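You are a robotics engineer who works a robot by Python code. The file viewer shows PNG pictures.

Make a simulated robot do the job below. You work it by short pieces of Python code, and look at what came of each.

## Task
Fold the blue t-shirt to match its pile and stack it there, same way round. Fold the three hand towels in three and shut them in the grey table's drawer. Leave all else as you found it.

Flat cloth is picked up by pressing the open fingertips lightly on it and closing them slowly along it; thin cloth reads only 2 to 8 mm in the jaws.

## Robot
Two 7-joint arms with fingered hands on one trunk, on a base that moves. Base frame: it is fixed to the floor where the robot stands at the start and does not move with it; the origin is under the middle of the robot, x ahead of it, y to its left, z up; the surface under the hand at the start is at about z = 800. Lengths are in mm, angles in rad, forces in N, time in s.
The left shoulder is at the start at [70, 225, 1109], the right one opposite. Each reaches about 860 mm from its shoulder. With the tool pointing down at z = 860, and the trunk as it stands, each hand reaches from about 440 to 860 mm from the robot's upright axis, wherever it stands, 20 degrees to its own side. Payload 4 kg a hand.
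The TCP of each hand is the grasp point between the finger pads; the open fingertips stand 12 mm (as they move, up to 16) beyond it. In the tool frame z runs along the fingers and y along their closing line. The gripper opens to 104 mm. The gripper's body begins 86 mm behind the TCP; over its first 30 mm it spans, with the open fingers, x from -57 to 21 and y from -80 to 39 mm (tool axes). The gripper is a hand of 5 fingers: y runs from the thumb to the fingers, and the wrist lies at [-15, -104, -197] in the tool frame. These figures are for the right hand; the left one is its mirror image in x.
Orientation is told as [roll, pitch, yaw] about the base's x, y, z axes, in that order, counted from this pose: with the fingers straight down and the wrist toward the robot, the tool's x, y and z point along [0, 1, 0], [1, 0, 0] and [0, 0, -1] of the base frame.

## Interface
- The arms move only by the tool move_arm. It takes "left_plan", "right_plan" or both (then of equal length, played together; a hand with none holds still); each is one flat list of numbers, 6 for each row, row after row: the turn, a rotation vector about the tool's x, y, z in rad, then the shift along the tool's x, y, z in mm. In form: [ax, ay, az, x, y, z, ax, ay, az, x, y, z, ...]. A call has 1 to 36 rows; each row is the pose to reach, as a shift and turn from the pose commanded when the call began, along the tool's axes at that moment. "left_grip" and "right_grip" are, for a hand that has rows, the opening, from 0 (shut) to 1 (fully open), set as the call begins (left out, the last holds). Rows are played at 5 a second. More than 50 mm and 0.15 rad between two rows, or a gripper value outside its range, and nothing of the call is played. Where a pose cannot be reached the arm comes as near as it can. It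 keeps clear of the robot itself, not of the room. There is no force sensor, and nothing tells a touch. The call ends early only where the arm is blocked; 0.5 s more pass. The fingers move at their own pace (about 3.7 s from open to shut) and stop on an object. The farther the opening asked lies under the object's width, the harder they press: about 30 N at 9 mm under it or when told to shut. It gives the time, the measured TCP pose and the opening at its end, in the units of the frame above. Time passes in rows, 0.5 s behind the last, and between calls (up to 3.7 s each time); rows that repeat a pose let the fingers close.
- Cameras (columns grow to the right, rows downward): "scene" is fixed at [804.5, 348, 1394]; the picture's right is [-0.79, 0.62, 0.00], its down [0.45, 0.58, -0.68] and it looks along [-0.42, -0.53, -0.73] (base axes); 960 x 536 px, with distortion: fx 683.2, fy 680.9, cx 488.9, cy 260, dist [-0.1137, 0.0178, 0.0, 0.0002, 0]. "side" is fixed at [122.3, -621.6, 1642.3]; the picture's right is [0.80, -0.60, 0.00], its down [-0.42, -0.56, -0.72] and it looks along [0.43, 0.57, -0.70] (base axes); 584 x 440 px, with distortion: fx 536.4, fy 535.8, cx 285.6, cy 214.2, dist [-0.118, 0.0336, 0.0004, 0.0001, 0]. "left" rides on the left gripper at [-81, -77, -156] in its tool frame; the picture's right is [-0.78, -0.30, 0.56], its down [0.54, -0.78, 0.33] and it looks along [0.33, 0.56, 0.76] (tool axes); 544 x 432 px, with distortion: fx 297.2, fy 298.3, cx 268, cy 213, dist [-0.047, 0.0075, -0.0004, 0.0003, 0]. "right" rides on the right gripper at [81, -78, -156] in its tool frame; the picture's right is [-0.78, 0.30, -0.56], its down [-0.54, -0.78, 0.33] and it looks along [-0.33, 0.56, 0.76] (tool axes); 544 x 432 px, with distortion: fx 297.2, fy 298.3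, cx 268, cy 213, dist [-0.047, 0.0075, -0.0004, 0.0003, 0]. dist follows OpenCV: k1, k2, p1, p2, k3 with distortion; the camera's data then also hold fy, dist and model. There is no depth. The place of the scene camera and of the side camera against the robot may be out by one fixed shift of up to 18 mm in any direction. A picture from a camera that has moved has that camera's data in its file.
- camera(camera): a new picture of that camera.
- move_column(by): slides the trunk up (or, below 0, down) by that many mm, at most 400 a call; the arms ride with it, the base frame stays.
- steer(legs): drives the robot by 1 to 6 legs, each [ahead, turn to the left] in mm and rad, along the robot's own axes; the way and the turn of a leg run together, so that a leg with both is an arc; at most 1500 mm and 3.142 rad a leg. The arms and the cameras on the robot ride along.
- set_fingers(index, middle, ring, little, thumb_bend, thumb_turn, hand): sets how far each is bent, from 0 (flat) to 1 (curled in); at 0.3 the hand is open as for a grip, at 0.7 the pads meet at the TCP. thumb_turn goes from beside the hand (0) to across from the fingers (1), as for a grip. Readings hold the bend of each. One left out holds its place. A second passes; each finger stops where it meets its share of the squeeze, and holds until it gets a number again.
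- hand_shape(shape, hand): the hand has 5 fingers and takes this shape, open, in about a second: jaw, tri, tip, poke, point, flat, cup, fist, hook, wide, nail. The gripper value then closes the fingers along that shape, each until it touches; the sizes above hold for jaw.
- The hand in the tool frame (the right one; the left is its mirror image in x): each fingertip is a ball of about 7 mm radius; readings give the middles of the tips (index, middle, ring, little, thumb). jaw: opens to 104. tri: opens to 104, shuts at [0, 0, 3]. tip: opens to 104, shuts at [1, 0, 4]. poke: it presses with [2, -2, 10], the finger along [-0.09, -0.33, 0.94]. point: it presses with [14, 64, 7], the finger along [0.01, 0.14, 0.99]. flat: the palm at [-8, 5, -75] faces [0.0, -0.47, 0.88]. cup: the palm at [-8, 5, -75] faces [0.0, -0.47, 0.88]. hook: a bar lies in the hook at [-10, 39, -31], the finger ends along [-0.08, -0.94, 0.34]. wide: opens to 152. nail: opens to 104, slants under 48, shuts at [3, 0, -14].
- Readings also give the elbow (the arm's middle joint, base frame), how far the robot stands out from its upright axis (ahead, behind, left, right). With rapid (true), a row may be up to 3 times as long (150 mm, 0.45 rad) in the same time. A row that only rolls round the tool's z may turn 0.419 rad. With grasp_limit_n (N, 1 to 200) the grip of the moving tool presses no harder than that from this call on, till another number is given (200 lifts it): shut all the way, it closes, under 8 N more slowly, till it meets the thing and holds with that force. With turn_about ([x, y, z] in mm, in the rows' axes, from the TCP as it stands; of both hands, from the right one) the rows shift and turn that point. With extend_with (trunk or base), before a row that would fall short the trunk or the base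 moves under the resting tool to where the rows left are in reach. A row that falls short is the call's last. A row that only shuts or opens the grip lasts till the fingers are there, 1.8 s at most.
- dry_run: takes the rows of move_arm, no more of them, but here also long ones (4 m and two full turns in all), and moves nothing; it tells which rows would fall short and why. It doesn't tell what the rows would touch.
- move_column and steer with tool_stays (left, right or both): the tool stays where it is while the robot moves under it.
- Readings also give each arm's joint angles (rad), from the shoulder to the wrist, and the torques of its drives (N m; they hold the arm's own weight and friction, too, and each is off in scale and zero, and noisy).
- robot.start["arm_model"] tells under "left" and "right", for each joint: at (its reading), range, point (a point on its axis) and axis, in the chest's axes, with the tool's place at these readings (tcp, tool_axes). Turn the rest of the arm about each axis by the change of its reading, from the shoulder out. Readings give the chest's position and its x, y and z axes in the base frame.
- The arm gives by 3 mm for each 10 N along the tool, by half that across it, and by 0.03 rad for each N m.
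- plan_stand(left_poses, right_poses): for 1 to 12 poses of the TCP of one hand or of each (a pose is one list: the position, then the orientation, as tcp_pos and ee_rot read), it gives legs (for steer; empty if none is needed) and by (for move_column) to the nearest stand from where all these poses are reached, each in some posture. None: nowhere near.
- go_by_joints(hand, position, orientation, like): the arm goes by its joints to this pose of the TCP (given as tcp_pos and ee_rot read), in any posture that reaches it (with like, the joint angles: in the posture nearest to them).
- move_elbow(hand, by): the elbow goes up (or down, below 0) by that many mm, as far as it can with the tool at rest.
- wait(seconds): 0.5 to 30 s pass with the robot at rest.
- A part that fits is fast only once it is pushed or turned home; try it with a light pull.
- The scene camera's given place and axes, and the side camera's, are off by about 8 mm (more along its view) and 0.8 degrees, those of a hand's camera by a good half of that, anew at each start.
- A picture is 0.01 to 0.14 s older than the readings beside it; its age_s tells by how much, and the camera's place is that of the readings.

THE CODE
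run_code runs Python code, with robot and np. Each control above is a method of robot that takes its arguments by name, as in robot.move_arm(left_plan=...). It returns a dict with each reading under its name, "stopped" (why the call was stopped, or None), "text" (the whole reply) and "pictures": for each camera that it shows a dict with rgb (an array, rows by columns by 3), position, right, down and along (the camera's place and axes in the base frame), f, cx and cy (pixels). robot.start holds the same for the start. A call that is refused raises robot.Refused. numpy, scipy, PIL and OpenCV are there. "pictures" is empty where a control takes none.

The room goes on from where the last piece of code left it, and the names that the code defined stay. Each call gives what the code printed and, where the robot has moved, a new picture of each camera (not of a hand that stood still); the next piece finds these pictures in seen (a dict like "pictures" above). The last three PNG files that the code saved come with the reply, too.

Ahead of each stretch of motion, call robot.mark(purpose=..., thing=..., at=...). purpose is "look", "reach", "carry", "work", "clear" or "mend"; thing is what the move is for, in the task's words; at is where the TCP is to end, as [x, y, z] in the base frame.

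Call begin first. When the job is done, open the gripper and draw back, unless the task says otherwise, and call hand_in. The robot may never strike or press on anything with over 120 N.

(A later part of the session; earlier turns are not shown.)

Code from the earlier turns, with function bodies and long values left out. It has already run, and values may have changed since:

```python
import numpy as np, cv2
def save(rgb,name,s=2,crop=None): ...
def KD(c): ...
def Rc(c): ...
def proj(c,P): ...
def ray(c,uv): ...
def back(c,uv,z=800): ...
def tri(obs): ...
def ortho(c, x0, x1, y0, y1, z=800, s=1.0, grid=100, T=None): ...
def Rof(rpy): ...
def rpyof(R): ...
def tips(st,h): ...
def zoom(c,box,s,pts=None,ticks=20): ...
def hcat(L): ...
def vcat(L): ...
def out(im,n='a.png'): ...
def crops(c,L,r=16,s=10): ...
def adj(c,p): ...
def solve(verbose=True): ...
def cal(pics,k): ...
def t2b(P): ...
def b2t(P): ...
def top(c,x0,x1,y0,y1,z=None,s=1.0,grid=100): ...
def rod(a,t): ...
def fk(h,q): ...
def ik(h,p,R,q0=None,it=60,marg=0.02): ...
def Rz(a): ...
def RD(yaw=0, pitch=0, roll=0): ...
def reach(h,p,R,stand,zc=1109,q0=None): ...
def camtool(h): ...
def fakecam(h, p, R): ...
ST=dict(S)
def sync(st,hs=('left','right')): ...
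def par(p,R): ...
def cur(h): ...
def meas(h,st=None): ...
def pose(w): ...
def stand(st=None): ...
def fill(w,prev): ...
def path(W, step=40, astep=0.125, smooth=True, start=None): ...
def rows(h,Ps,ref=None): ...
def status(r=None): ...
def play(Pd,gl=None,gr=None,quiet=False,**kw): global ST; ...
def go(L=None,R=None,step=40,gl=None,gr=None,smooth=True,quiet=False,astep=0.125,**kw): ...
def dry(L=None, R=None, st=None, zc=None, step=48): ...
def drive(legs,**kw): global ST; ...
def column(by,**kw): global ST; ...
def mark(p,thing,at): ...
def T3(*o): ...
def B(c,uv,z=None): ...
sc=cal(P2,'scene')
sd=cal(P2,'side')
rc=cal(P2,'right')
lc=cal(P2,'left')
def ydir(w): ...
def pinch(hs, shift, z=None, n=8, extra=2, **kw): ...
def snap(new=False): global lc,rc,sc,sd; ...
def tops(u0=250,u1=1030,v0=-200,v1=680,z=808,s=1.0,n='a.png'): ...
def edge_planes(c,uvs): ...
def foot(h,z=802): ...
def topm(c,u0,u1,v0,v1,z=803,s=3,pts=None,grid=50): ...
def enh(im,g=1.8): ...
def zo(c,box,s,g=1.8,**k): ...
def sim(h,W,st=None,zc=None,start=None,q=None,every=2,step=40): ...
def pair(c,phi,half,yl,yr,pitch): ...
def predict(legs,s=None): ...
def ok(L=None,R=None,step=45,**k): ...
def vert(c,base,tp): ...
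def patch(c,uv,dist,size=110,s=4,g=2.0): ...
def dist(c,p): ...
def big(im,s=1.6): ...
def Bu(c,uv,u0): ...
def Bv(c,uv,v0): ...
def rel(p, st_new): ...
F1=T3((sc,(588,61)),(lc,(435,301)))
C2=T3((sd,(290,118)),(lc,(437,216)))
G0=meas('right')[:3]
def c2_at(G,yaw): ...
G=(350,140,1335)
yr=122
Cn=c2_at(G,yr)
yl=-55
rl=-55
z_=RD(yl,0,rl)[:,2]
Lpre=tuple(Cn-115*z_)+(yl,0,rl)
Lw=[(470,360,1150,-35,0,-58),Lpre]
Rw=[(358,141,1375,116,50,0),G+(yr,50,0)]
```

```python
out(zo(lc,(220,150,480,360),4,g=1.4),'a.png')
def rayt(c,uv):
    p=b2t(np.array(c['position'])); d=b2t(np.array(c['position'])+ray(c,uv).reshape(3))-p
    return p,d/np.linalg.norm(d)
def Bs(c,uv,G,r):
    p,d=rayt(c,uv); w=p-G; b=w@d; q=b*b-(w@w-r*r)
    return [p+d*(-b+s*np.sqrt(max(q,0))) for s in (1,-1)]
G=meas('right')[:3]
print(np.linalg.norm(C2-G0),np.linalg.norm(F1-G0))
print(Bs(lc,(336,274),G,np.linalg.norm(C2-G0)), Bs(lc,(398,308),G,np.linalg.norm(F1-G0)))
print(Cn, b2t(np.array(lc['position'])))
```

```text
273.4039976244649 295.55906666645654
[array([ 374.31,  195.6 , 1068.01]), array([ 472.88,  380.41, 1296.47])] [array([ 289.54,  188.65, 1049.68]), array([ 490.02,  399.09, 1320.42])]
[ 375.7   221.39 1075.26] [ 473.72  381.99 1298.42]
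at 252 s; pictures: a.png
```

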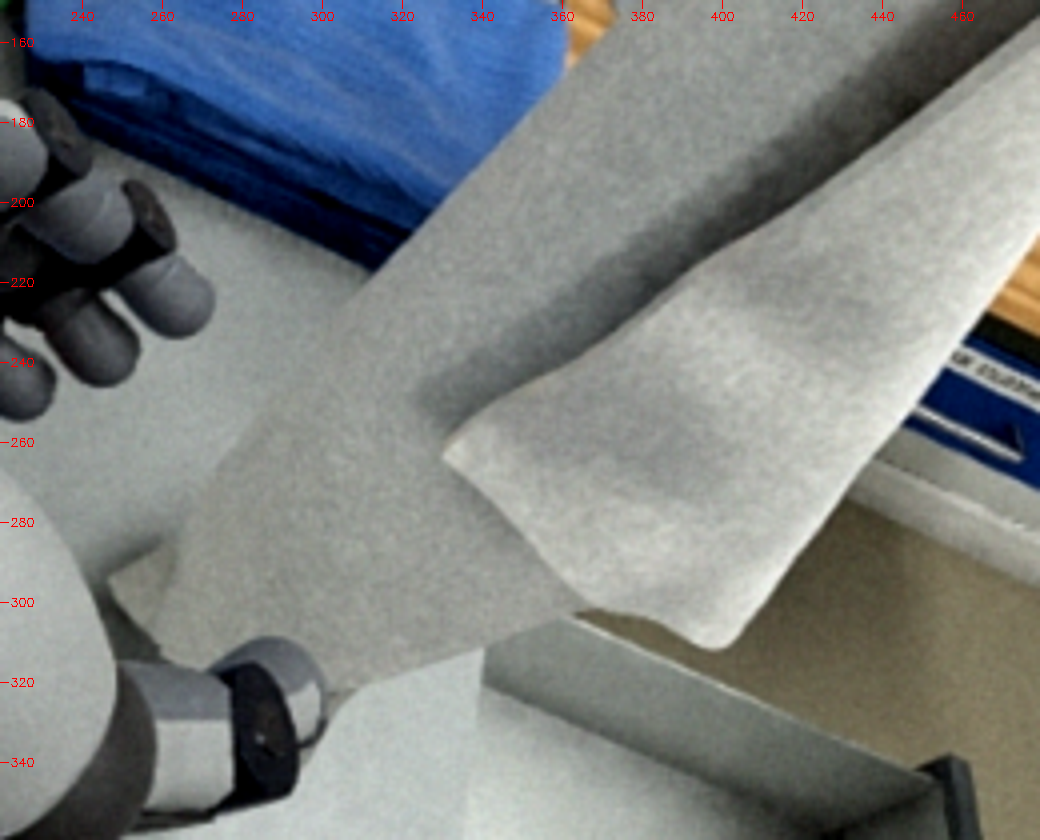

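```python
lcA=lc
Pg=np.array([361,192,1080.])
for yl,rl in ((-75,-45),(-70,-45),(-65,-45)):
    R_=RD(yl,0,rl); tgt=Pg-10*R_[:,1]
    Lw=[tuple(tgt-55*R_[:,2])+(yl,0,rl),tuple(tgt)+(yl,0,rl)]
    if ok(L=Lw): break
print(yl,np.round(Lw))
go(L=Lw[:1],gl=0.45,step=25)
pp=[]
for i in range(4):
    snap(new=True); pp.append(lc)
out(hcat([zo(c_,(220,170,420,370),2.2,g=1.3) for c_ in pp]),'a.png')
```

```text
-75 [[ 396.  212. 1119.  -75.    0.  -45.]
 [ 358.  202. 1080.  -75.    0.  -45.]]
left [ 396.2  210.5 1119.8  -75.2   -0.1  -45.2] gap 47.3 q [ 1.36  0.27 -0.86  0.91  2.   -1.8  -0.26] elbow [ 242.  464. 1152.]
right [ 351.   139.1 1334.5  122.    50.3    0.1] gap 0.0 q [ 1.45  0.18 -0.45  0.99  2.33 -1.75 -0.83] elbow [ 251. -110. 1183.]
stand [-140.   166.9   -0.2] chest z 1204.6 stopped None t 254.2
at 257 s; pictures: scene, left, side, a.png
```

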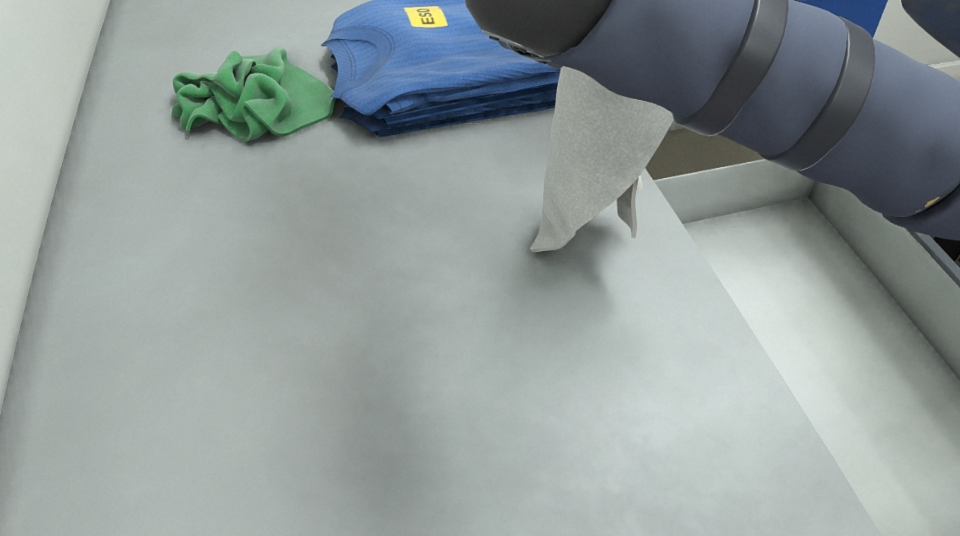

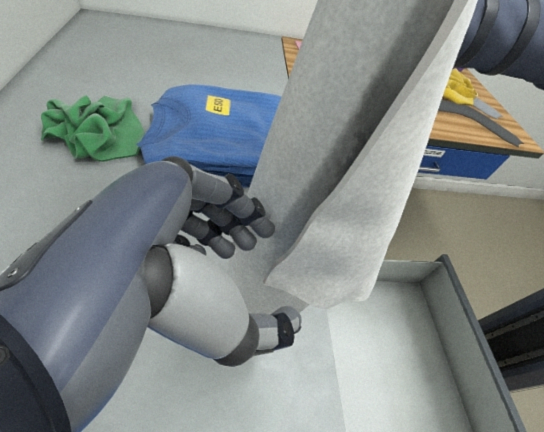

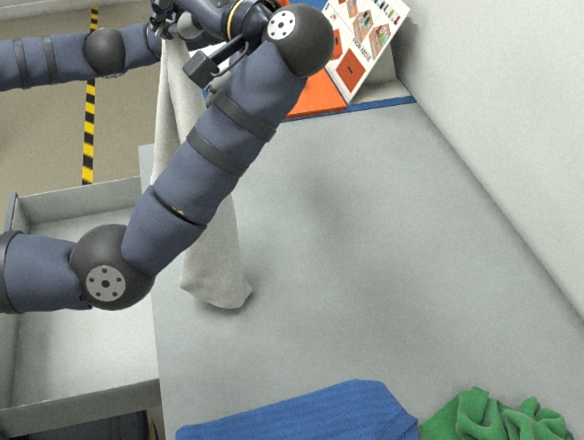

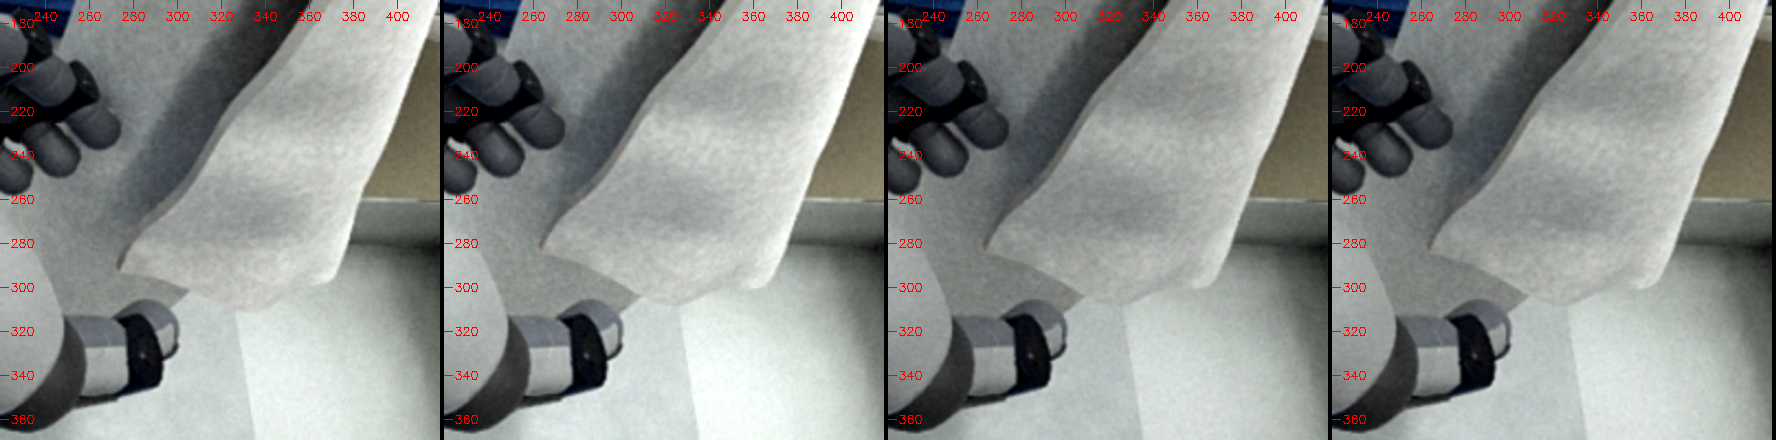

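```python
for uvA in ((330,263),(336,274)):
  for uvB in ((264,282),(274,291)):
    T3((lcA,uvA),(lc,uvB))
print(Bs(lc,(266,284),G,273)[0])
T3((lcA,(398,309)),(lc,(364,299)))
T3((lcA,(366,302)),(lc,(323,308)))
T3((lcA,(390,219)),(lc,(315,213)))
```

```text
[ 393.1  207.4 1093.9] [0.5 0.5]
[ 391.6  214.8 1100.2] [4. 4.]
[ 388.5  209.8 1091. ] [6. 6.]
[ 384.9  212.8 1090.2] [1.2 1.2]
[ 388.14  198.   1070.53]
[ 313.   213.8 1080.7] [0.4 0.4]
[ 347.1  221.  1080.3] [0.7 0.7]
[ 371.1  189.7 1153.9] [0.5 0.5]
at 257 s; pictures: none, as the robot has not moved
```

```python
Cc=np.array([388,200,1076.]); R_=RD(-75,0,-45)
print('corner in tool',R_.T@(Cc-meas('left')[:3]), 'edge pt',R_.T@(np.array([370,182,1143])-meas('left')[:3]),'low edge',R_.T@(np.array([340,208,1060])-meas('left')[:3]))
tgt=Cc-R_@np.array([6,5,-20.])
print(tgt)
go(L=[tuple(tgt)+(-75,0,-45)],step=15)
snap(new=True)
out(zo(lc,(170,130,420,370),3.5,g=1.3),'a.png')
```

```text
corner in tool [23.42  8.   38.52] edge pt [-39.55  20.73   6.74] low edge [  3.41 -12.15  81.16]
[ 368.95  200.07 1066.1 ]
left [ 368.8  200.2 1066.3  -75.2   -0.1  -45.2] gap 47.3 q [ 1.21  0.33 -0.86  1.12  1.96 -1.7  -0.23] elbow [ 226.  483. 1106.]
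right [ 350.9  138.7 1334.5  122.1   50.3    0.1] gap 0.0 q [ 1.45  0.18 -0.45  0.99  2.33 -1.75 -0.83] elbow [ 251. -110. 1183.]
stand [-140.   166.9   -0.2] chest z 1204.6 stopped None t 258.4
at 260 s; pictures: scene, left, side, a.png
```

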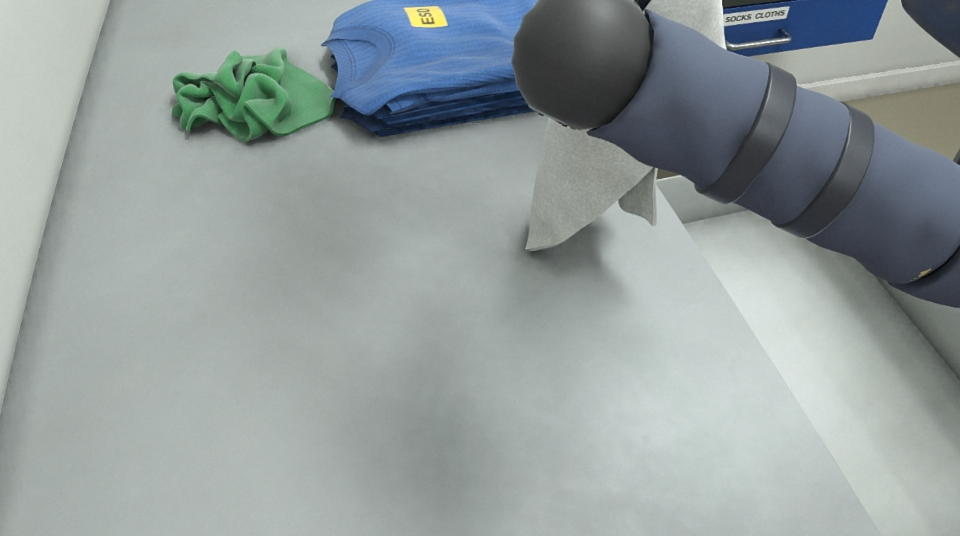

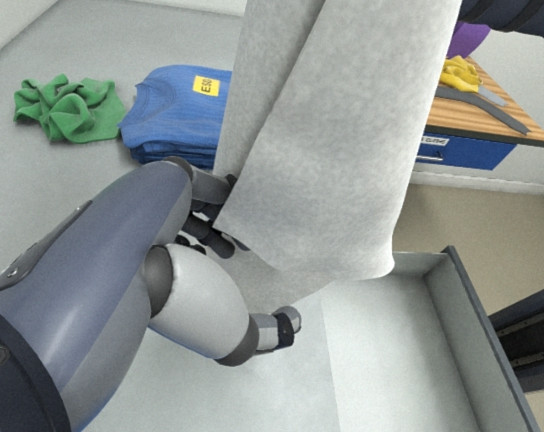

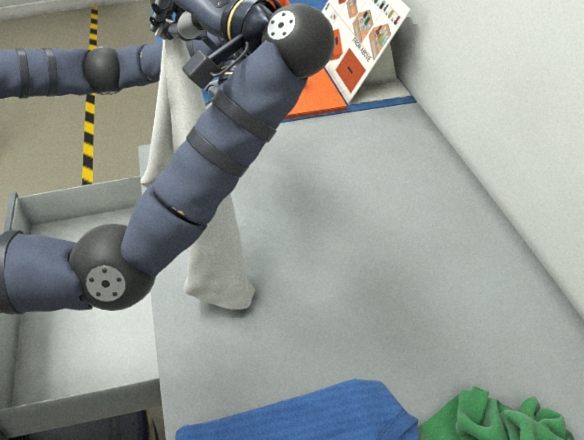

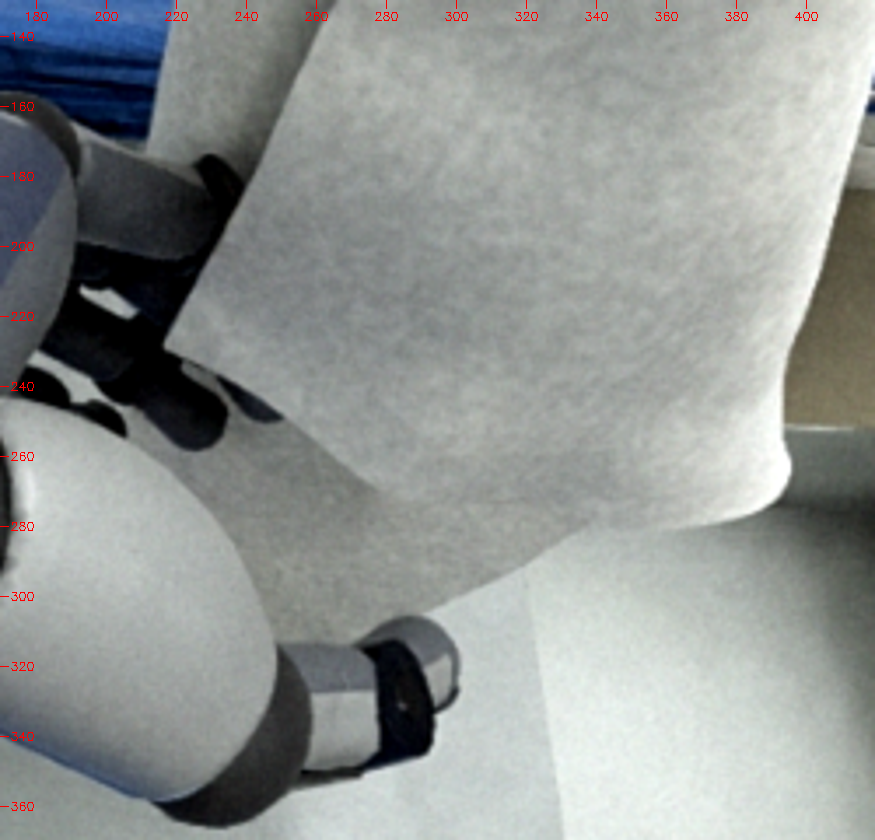

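```python
def intool(c,h,uv,y):
    m=meas(h); R_=RD(*m[3:6]); p,d=rayt(c,uv); p=R_.T@(p-m[:3]); d=R_.T@d
    return p+d*(y-p[1])/d[1]
for y in (-10,0,10,20):
    print(y,intool(lc,'left',(217,228),y),intool(lc,'left',(280,270),y),intool(lc,'left',(255,155),y))
m=meas('left');R_=RD(*m[3:6])
print('sphere',R_.T@(Bs(lc,(217,228),G,268)[0]-m[:3]),R_.T@(Bs(lc,(217,228),G,255)[0]-m[:3]))
T3((pp[-1],(264,282)),(lc,(217,228)))
```

```text
-10 [-25.17 -10.   -73.49] [-14.14 -10.    -9.79] [-59.1  -10.   -91.36]
0 [-16.33   0.   -61.41] [-3.64  0.   11.87] [-55.36   0.   -81.96]
10 [ -7.49  10.   -49.32] [ 6.86 10.   33.52] [-51.62  10.   -72.56]
20 [  1.35  20.   -37.24] [17.35 20.   55.18] [-47.87  20.   -63.16]
sphere [ 12.04  32.09 -22.62] [  3.02  21.89 -34.95]
[ 401.1  232.4 1152.8] [2.6 2.6]
at 260 s; pictures: none, as the robot has not moved
```

```python
c_=cur('left'); R_=RD(*c_[3:6])
tgt=c_[:3]+R_@np.array([-11,0,-15.])
go(L=[tuple(tgt)+(-75,0,-45)],step=10,quiet=True)
lcB=lc
snap(new=True)
out(zo(lc,(170,130,420,370),3.5,g=1.3),'a.png')
```

```text
at 264 s; pictures: scene, left, side, a.png
```

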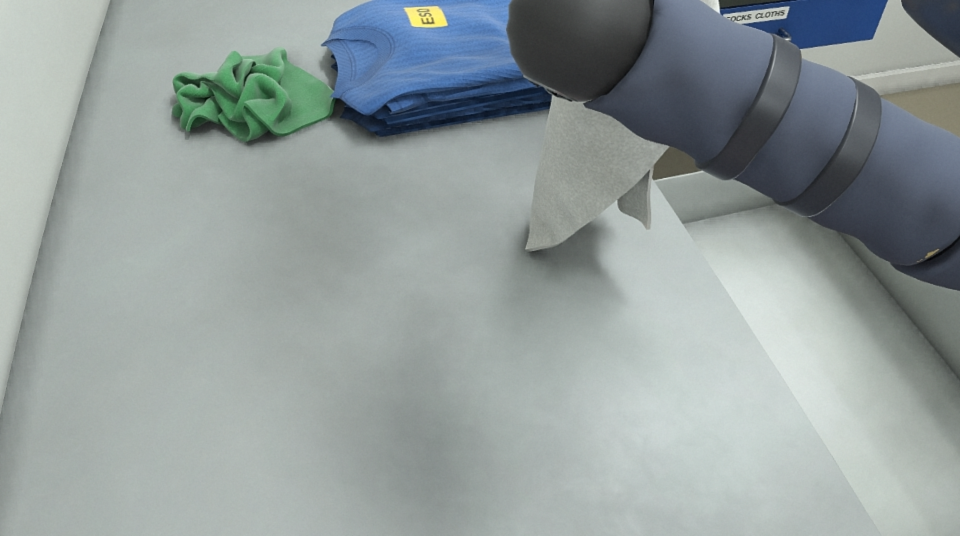

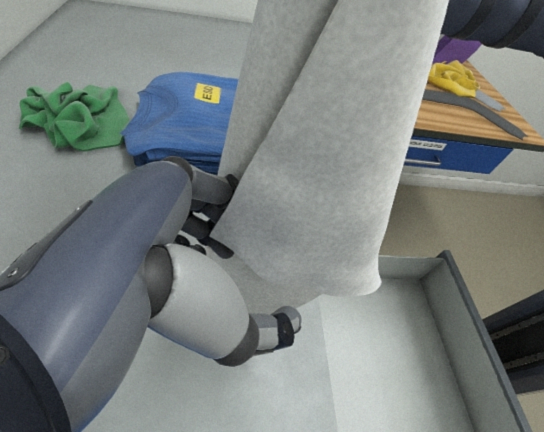

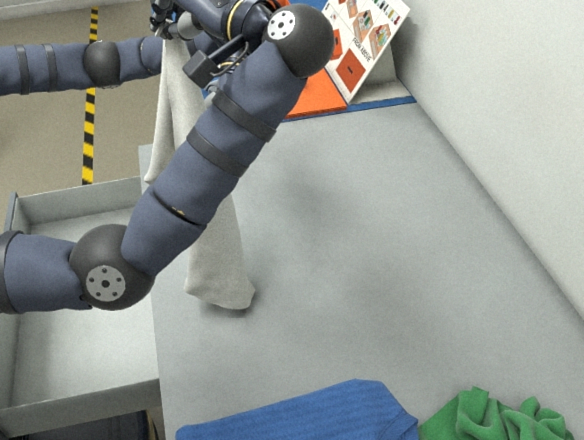

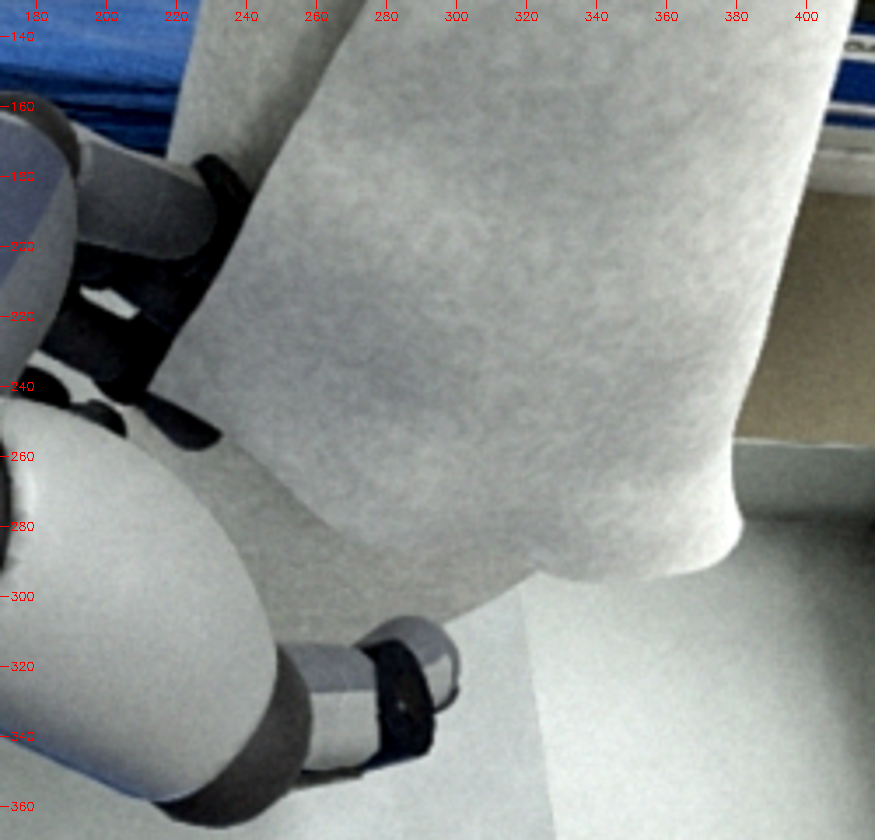

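```python
c_=cur('left'); R_=RD(*c_[3:6])
rowsL=[np.r_[c_[:3]+R_@(np.array([-3,6,-12.])*min(1,(i+1)/3)),c_[3:]] for i in range(9)]
play({'left':np.array(rowsL)},gl=0.0)
print(ST['left_fingertips'])
snap(new=True)
out(zo(lc,(170,130,420,370),3.5,g=1.3),'a.png')
```

```text
left [ 379.4  196.6 1095.6  -75.2   -0.1  -45.2] gap 0.0 q [ 1.29  0.3  -0.88  1.04  1.99 -1.73 -0.23] elbow [ 235.  473. 1129.]
right [ 351.   138.9 1334.5  122.1   50.3    0.1] gap 0.0 q [ 1.45  0.18 -0.45  0.99  2.33 -1.75 -0.83] elbow [ 251. -110. 1183.]
stand [-140.   166.9   -0.2] chest z 1204.8 stopped None t 266.1
[[-6.4, 2.1, 4.0], [11.0, 1.9, 6.0], [27.0, 3.5, 0.3], [42.5, 2.2, -11.9], [-1.1, -13.9, 5.5]]
at 268 s; pictures: scene, left, side, a.png
```

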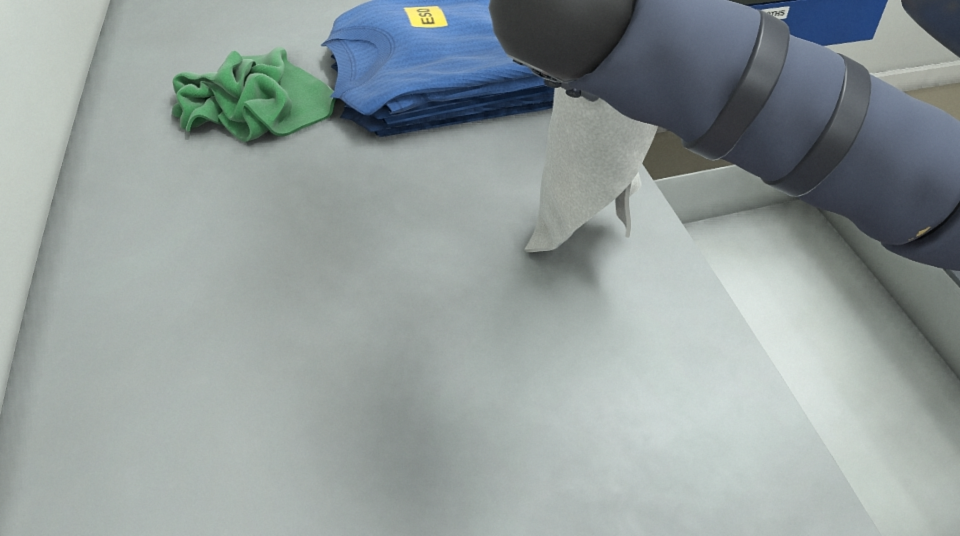

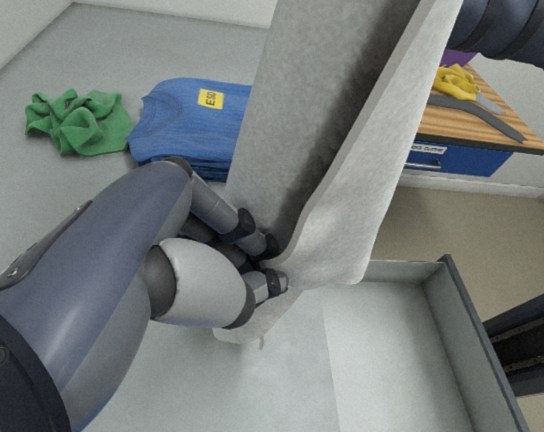

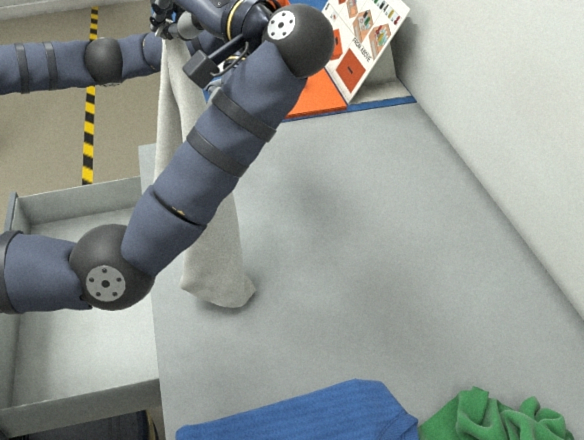

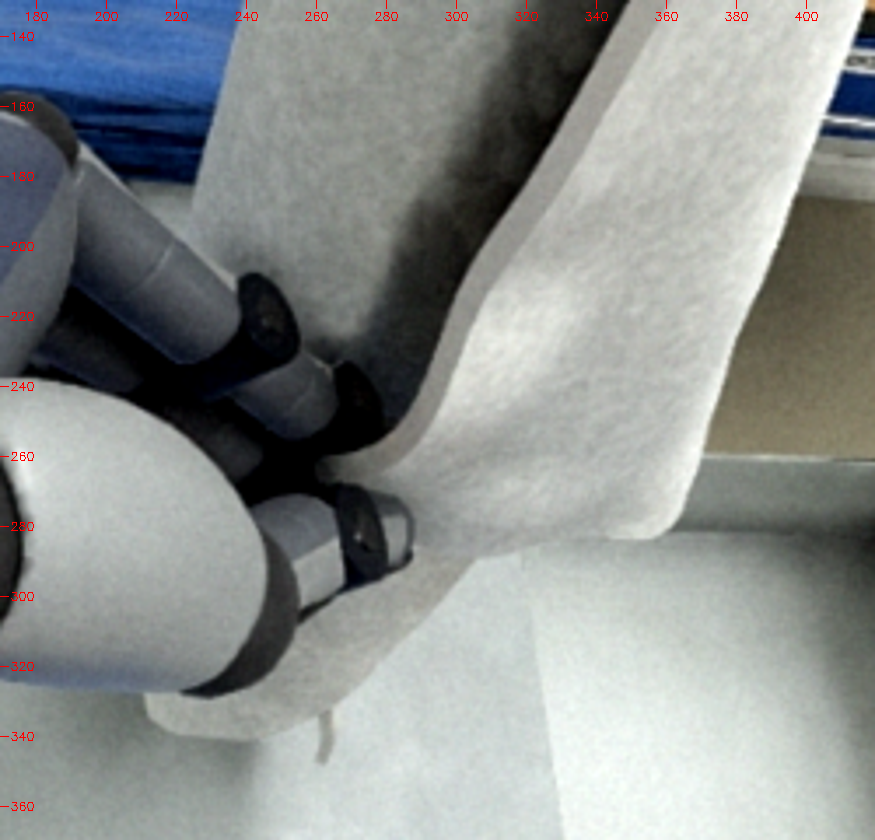

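```python
def arcpair(cR0,cL0,cR1,cL1,n=6,dmax=None):
    cR0,cL0,cR1,cL1=[np.array(a,float) for a in (cR0,cL0,cR1,cL1)]
    d0=cL0[:3]-cR0[:3]; d1=cL1[:3]-cR1[:3]; l0,l1=np.linalg.norm(d0),np.linalg.norm(d1)
    a0,a1=d0/l0,d1/l1; om=np.arccos(np.clip(a0@a1,-1,1))
    Ls,Rs=[],[]
    for i in range(1,n+1):
        t=i/n
        a=(np.sin((1-t)*om)*a0+np.sin(t*om)*a1)/np.sin(om) if om>1e-3 else a0
        l=l0+(l1-l0)*t-12*np.sin(np.pi*t)
        c=((cR0[:3]+cL0[:3])*(1-t)+(cR1[:3]+cL1[:3])*t)/2
        Ls.append(tuple(np.r_[c+a*l/2,cL0[3:]*(1-t)+cL1[3:]*t])); Rs.append(tuple(np.r_[c-a*l/2,cR0[3:]*(1-t)+cR1[3:]*t]))
    return Ls,Rs
L1=(450,326,1300,-10,30,-35); R1=(450,74,1300,20,30,35)
Lw,Rw=arcpair(cur('right'),cur('left'),R1,L1)
print(np.round(Lw),np.round(Rw))
mark('work','white hand towel (spread)',(450,200,1300))
if ok(L=Lw,R=Rw):
    go(L=Lw,R=Rw,step=28,astep=0.11)
snap(new=True)
```

```text
[[ 392.  227. 1121.  -64.    5.  -43.]
 [ 404.  254. 1151.  -53.   10.  -42.]
 [ 416.  277. 1184.  -43.   15.  -40.]
 [ 428.  298. 1220.  -32.   20.  -38.]
 [ 439.  314. 1259.  -21.   25.  -37.]
 [ 450.  326. 1300.  -10.   30.  -35.]] [[ 366.  120. 1338.  105.   47.    6.]
 [ 382.  104. 1336.   88.   43.   12.]
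 [ 398.   91. 1331.   71.   40.   18.]
 [ 415.   81. 1323.   54.   37.   23.]
 [ 432.   75. 1313.   37.   33.   29.]
 [ 450.   74. 1300.   20.   30.   35.]]
left [ 449.5  324.3 1300.7   -9.9   30.3  -35.2] gap 0.0 q [ 1.34  0.88 -0.66  1.8   1.37 -1.02  0.7 ] elbow [ 142.  636. 1170.]
right [ 449.    74.3 1300.4   19.9   30.1   35.6] gap 0.0 q [ 1.39  0.74 -0.73  1.72  1.45 -0.99  0.6 ] elbow [ 176. -272. 1174.]
stand [-140.   166.9   -0.2] chest z 1205.4 stopped None t 270.7
at 273 s; pictures: scene, right, left, side
```

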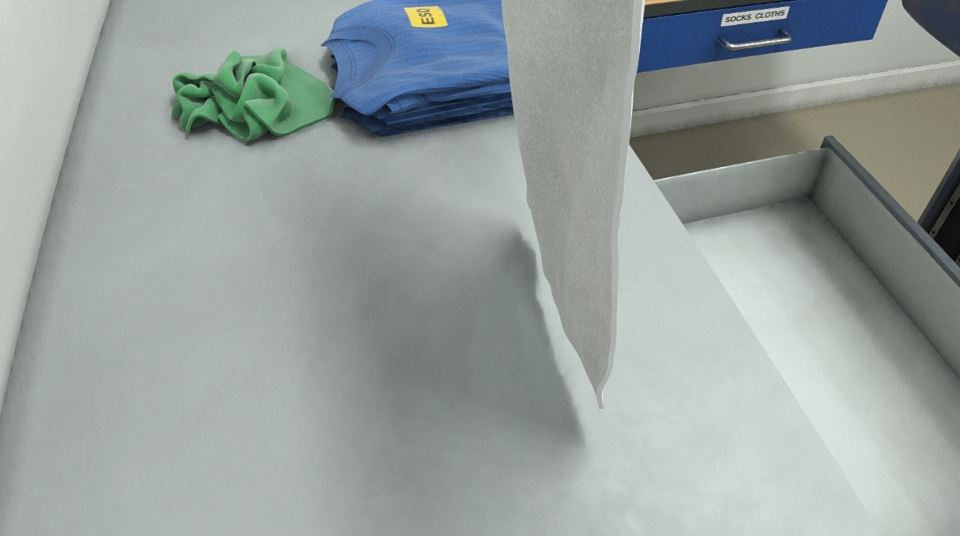

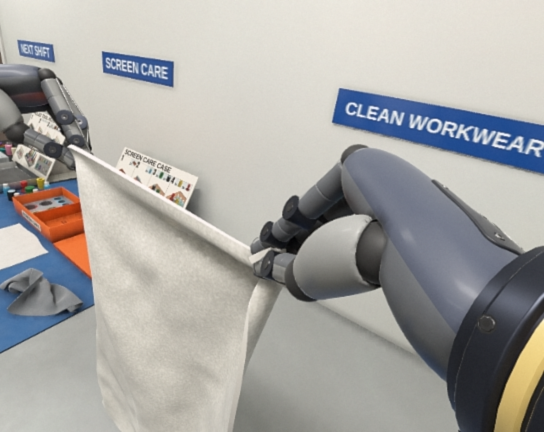

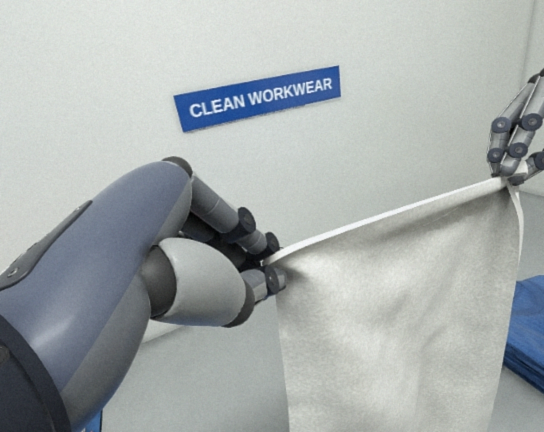

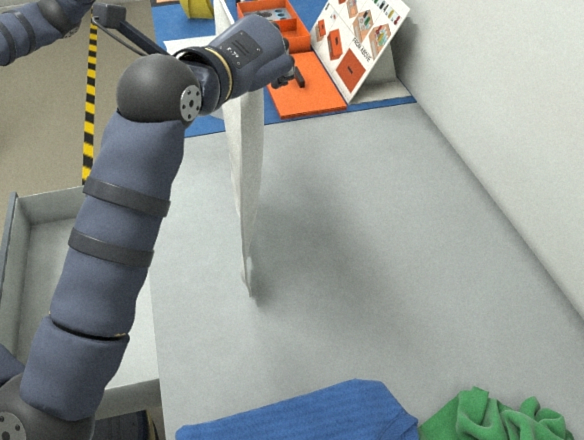

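```python
out(hcat([zo(lc,(440,140,544,280),6,g=1.3),zo(rc,(200,200,330,340),6,g=1.3)]),'a.png')
out(hcat([zo(sc,(500,150,650,430),3,g=1.5),zo(sd,(200,120,290,320),4,g=1.5)]),'b.png')
print(Bu(sc,(602,408),450), Bu(sc,(602,408),445))
```

```text
[450.   366.73 876.48] [445.   358.68 860.8 ]
at 273 s; pictures: a.png, b.png
```

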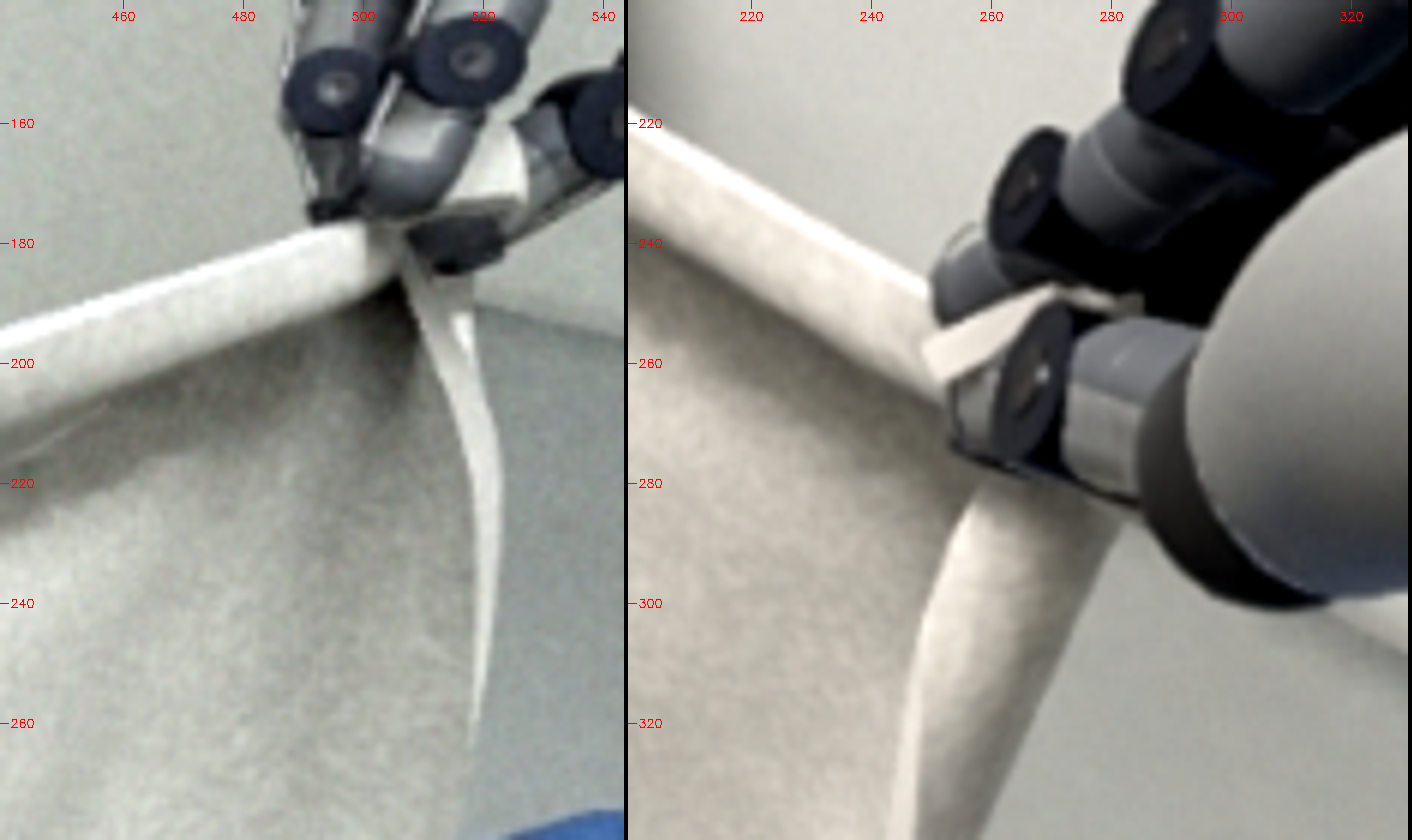

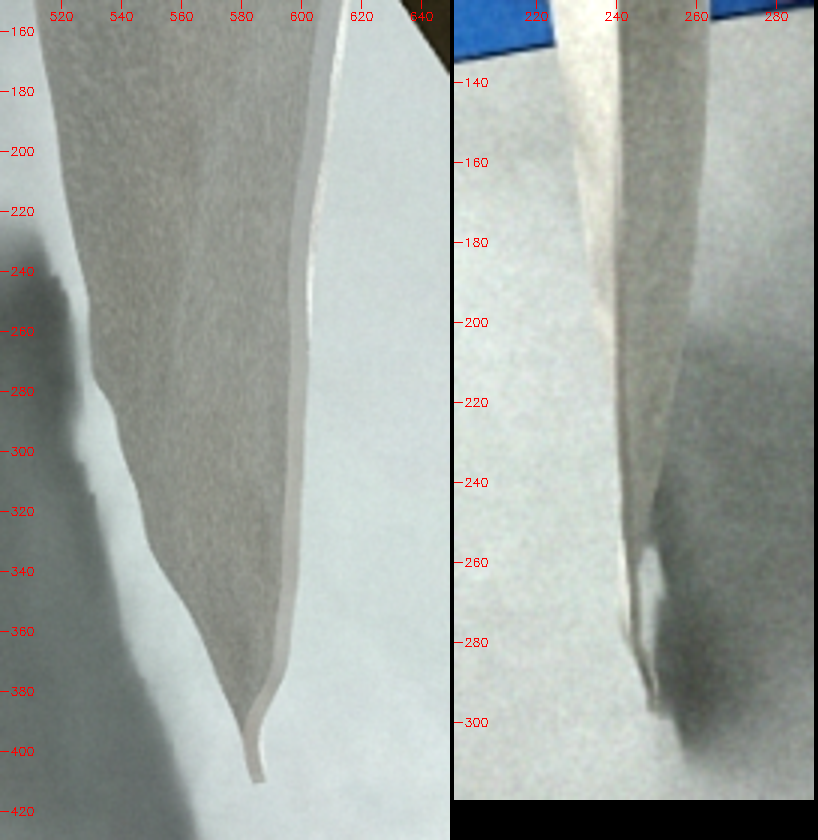

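```python
def two(u,z,pitch,roll,vc=200,half=126,yl=-10,yr=14,du=0):
    return (u+du,vc+half,z,yl,pitch,-roll),(u-du,vc-half,z,yr,pitch,roll)
def LR(seq,**k):
    P=[two(*s,**k) for s in seq]
    return [p[0] for p in P],[p[1] for p in P]
layA=[(300,1300,15,35),(205,1290,5,35),(212,1235,5,35),(275,1185,10,35),(420,1115,20,30),(500,1040,25,28),(565,975,30,25)]
layB=[(615,950,32,25)]
foldA=[(540,950,35,22),(470,890,38,18),(395,823,40,15)]
Lw,Rw=LR(layA+layB+foldA)
for u0 in (-200,-220):
    print(u0,ok(L=Lw,R=Rw,st=(u0,167,-0.2)))
```

```text
-200 True
-220 True
at 275 s; pictures: scene, side
```

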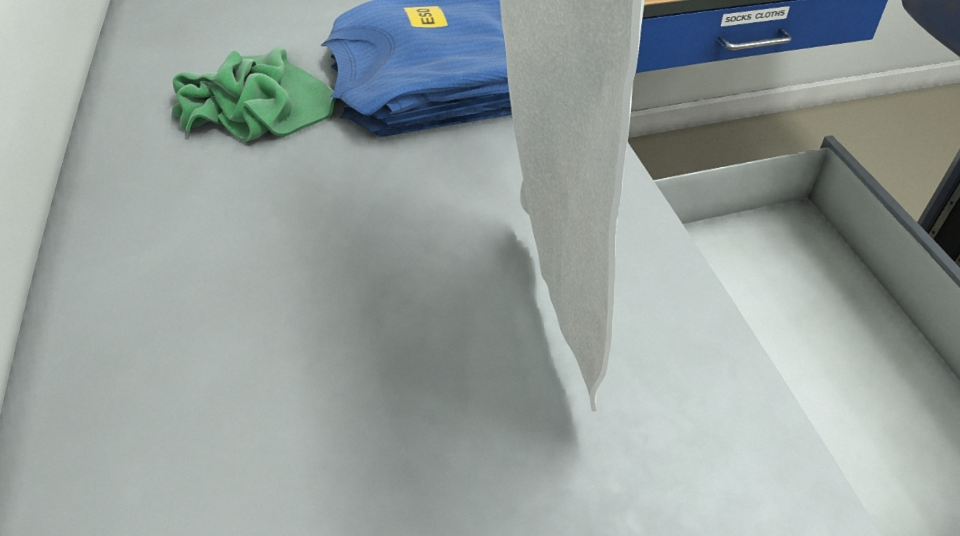

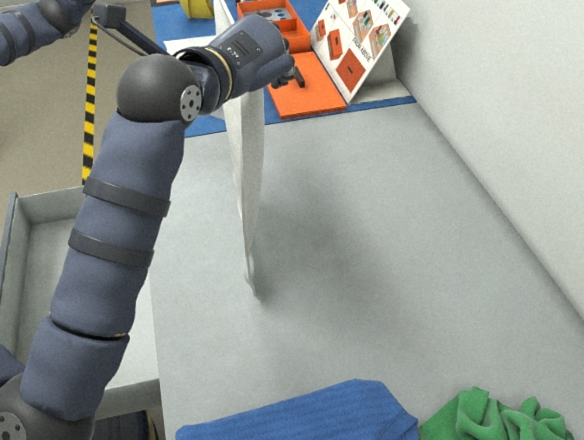

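```python
mark('work','white hand towel (lay flat)',(565,200,975))
drive([[-65,0]])
Lw,Rw=LR([(290,1305,15,35),(203,1298,5,35)])
go(L=Lw,R=Rw,step=20,quiet=True)
Lw,Rw=LR([(208,1240,5,35),(262,1190,10,35),(340,1160,15,32)])
go(L=Lw,R=Rw,step=20)
snap(new=True)
```

```text
left [ 386.1  324.7 1299.6   -9.7   30.3  -35.2] gap 0.0 q [ 1.34  0.88 -0.66  1.8   1.37 -1.02  0.7 ] elbow [  76.  636. 1170.]
right [ 385.9   74.5 1299.1   19.8   30.    35.5] gap 0.0 q [ 1.39  0.74 -0.73  1.72  1.45 -0.99  0.6 ] elbow [ 110. -272. 1174.]
stand [-211.   164.9   -0. ] chest z 1205.4 stopped None t 276.9
left [ 339.4  324.7 1160.4  -10.1   15.1  -32.1] gap 0.0 q [ 1.13  1.03 -0.74  2.01  1.35 -1.03  0.84] elbow [  30.  665. 1141.]
right [ 339.    75.5 1160.7   13.9   15.    32.6] gap 0.0 q [ 1.22  0.86 -0.86  2.    1.25 -1.05  0.94] elbow [  76. -301. 1140.]
stand [-210.9  165.    -0. ] chest z 1205.2 stopped None t 282.5
at 284 s; pictures: scene, right, left, side
```

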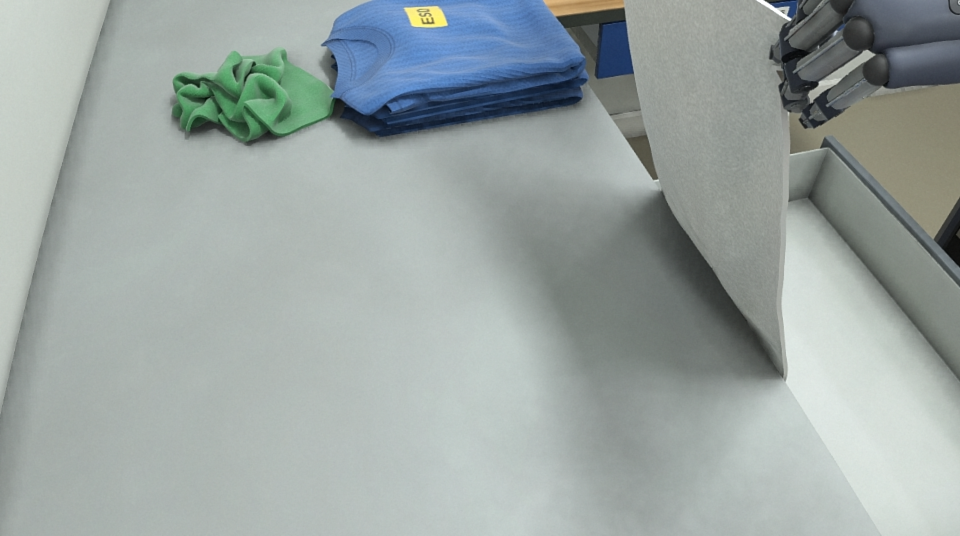

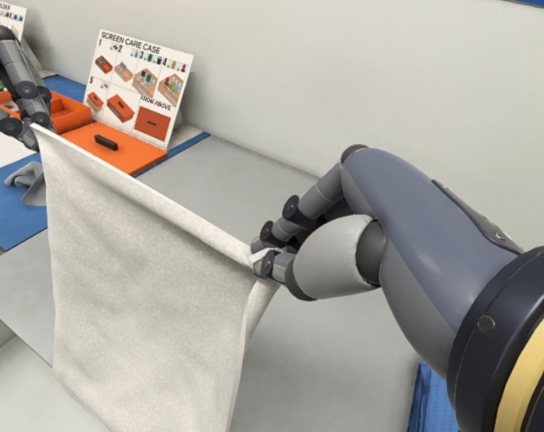

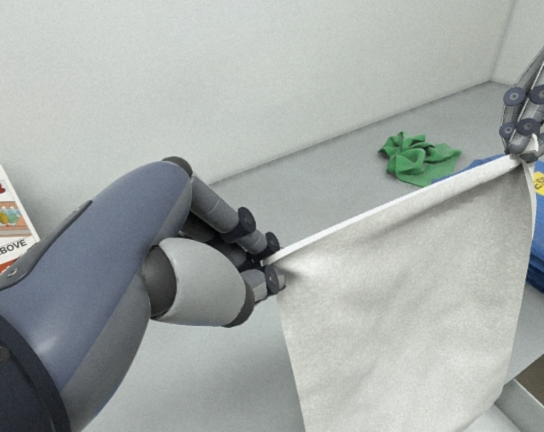

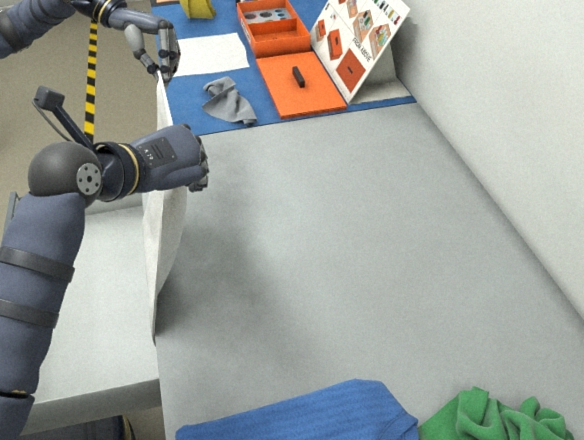

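```python
Lw,Rw=LR([(420,1112,20,30),(500,1040,25,28),(570,968,30,25)])
go(L=Lw,R=Rw,step=20)
snap(new=True)
tops(150,750,-50,450,z=803,s=1.3)
```

```text
left [569.  324.  969.6  -9.9  29.9 -25.1] gap 0.0 q [ 1.    0.52 -0.88  1.06  1.4  -0.44 -0.06] elbow [ 114.  541. 1059.]
right [569.1  75.9 968.9  13.6  30.2  25.6] gap 0.0 q [ 1.06  0.42 -0.98  1.02  1.4  -0.4  -0.04] elbow [ 133. -180. 1064.]
stand [-210.9  165.    -0. ] chest z 1205.5 stopped None t 287.4
at 289 s; pictures: scene, right, left, side, a.png
```

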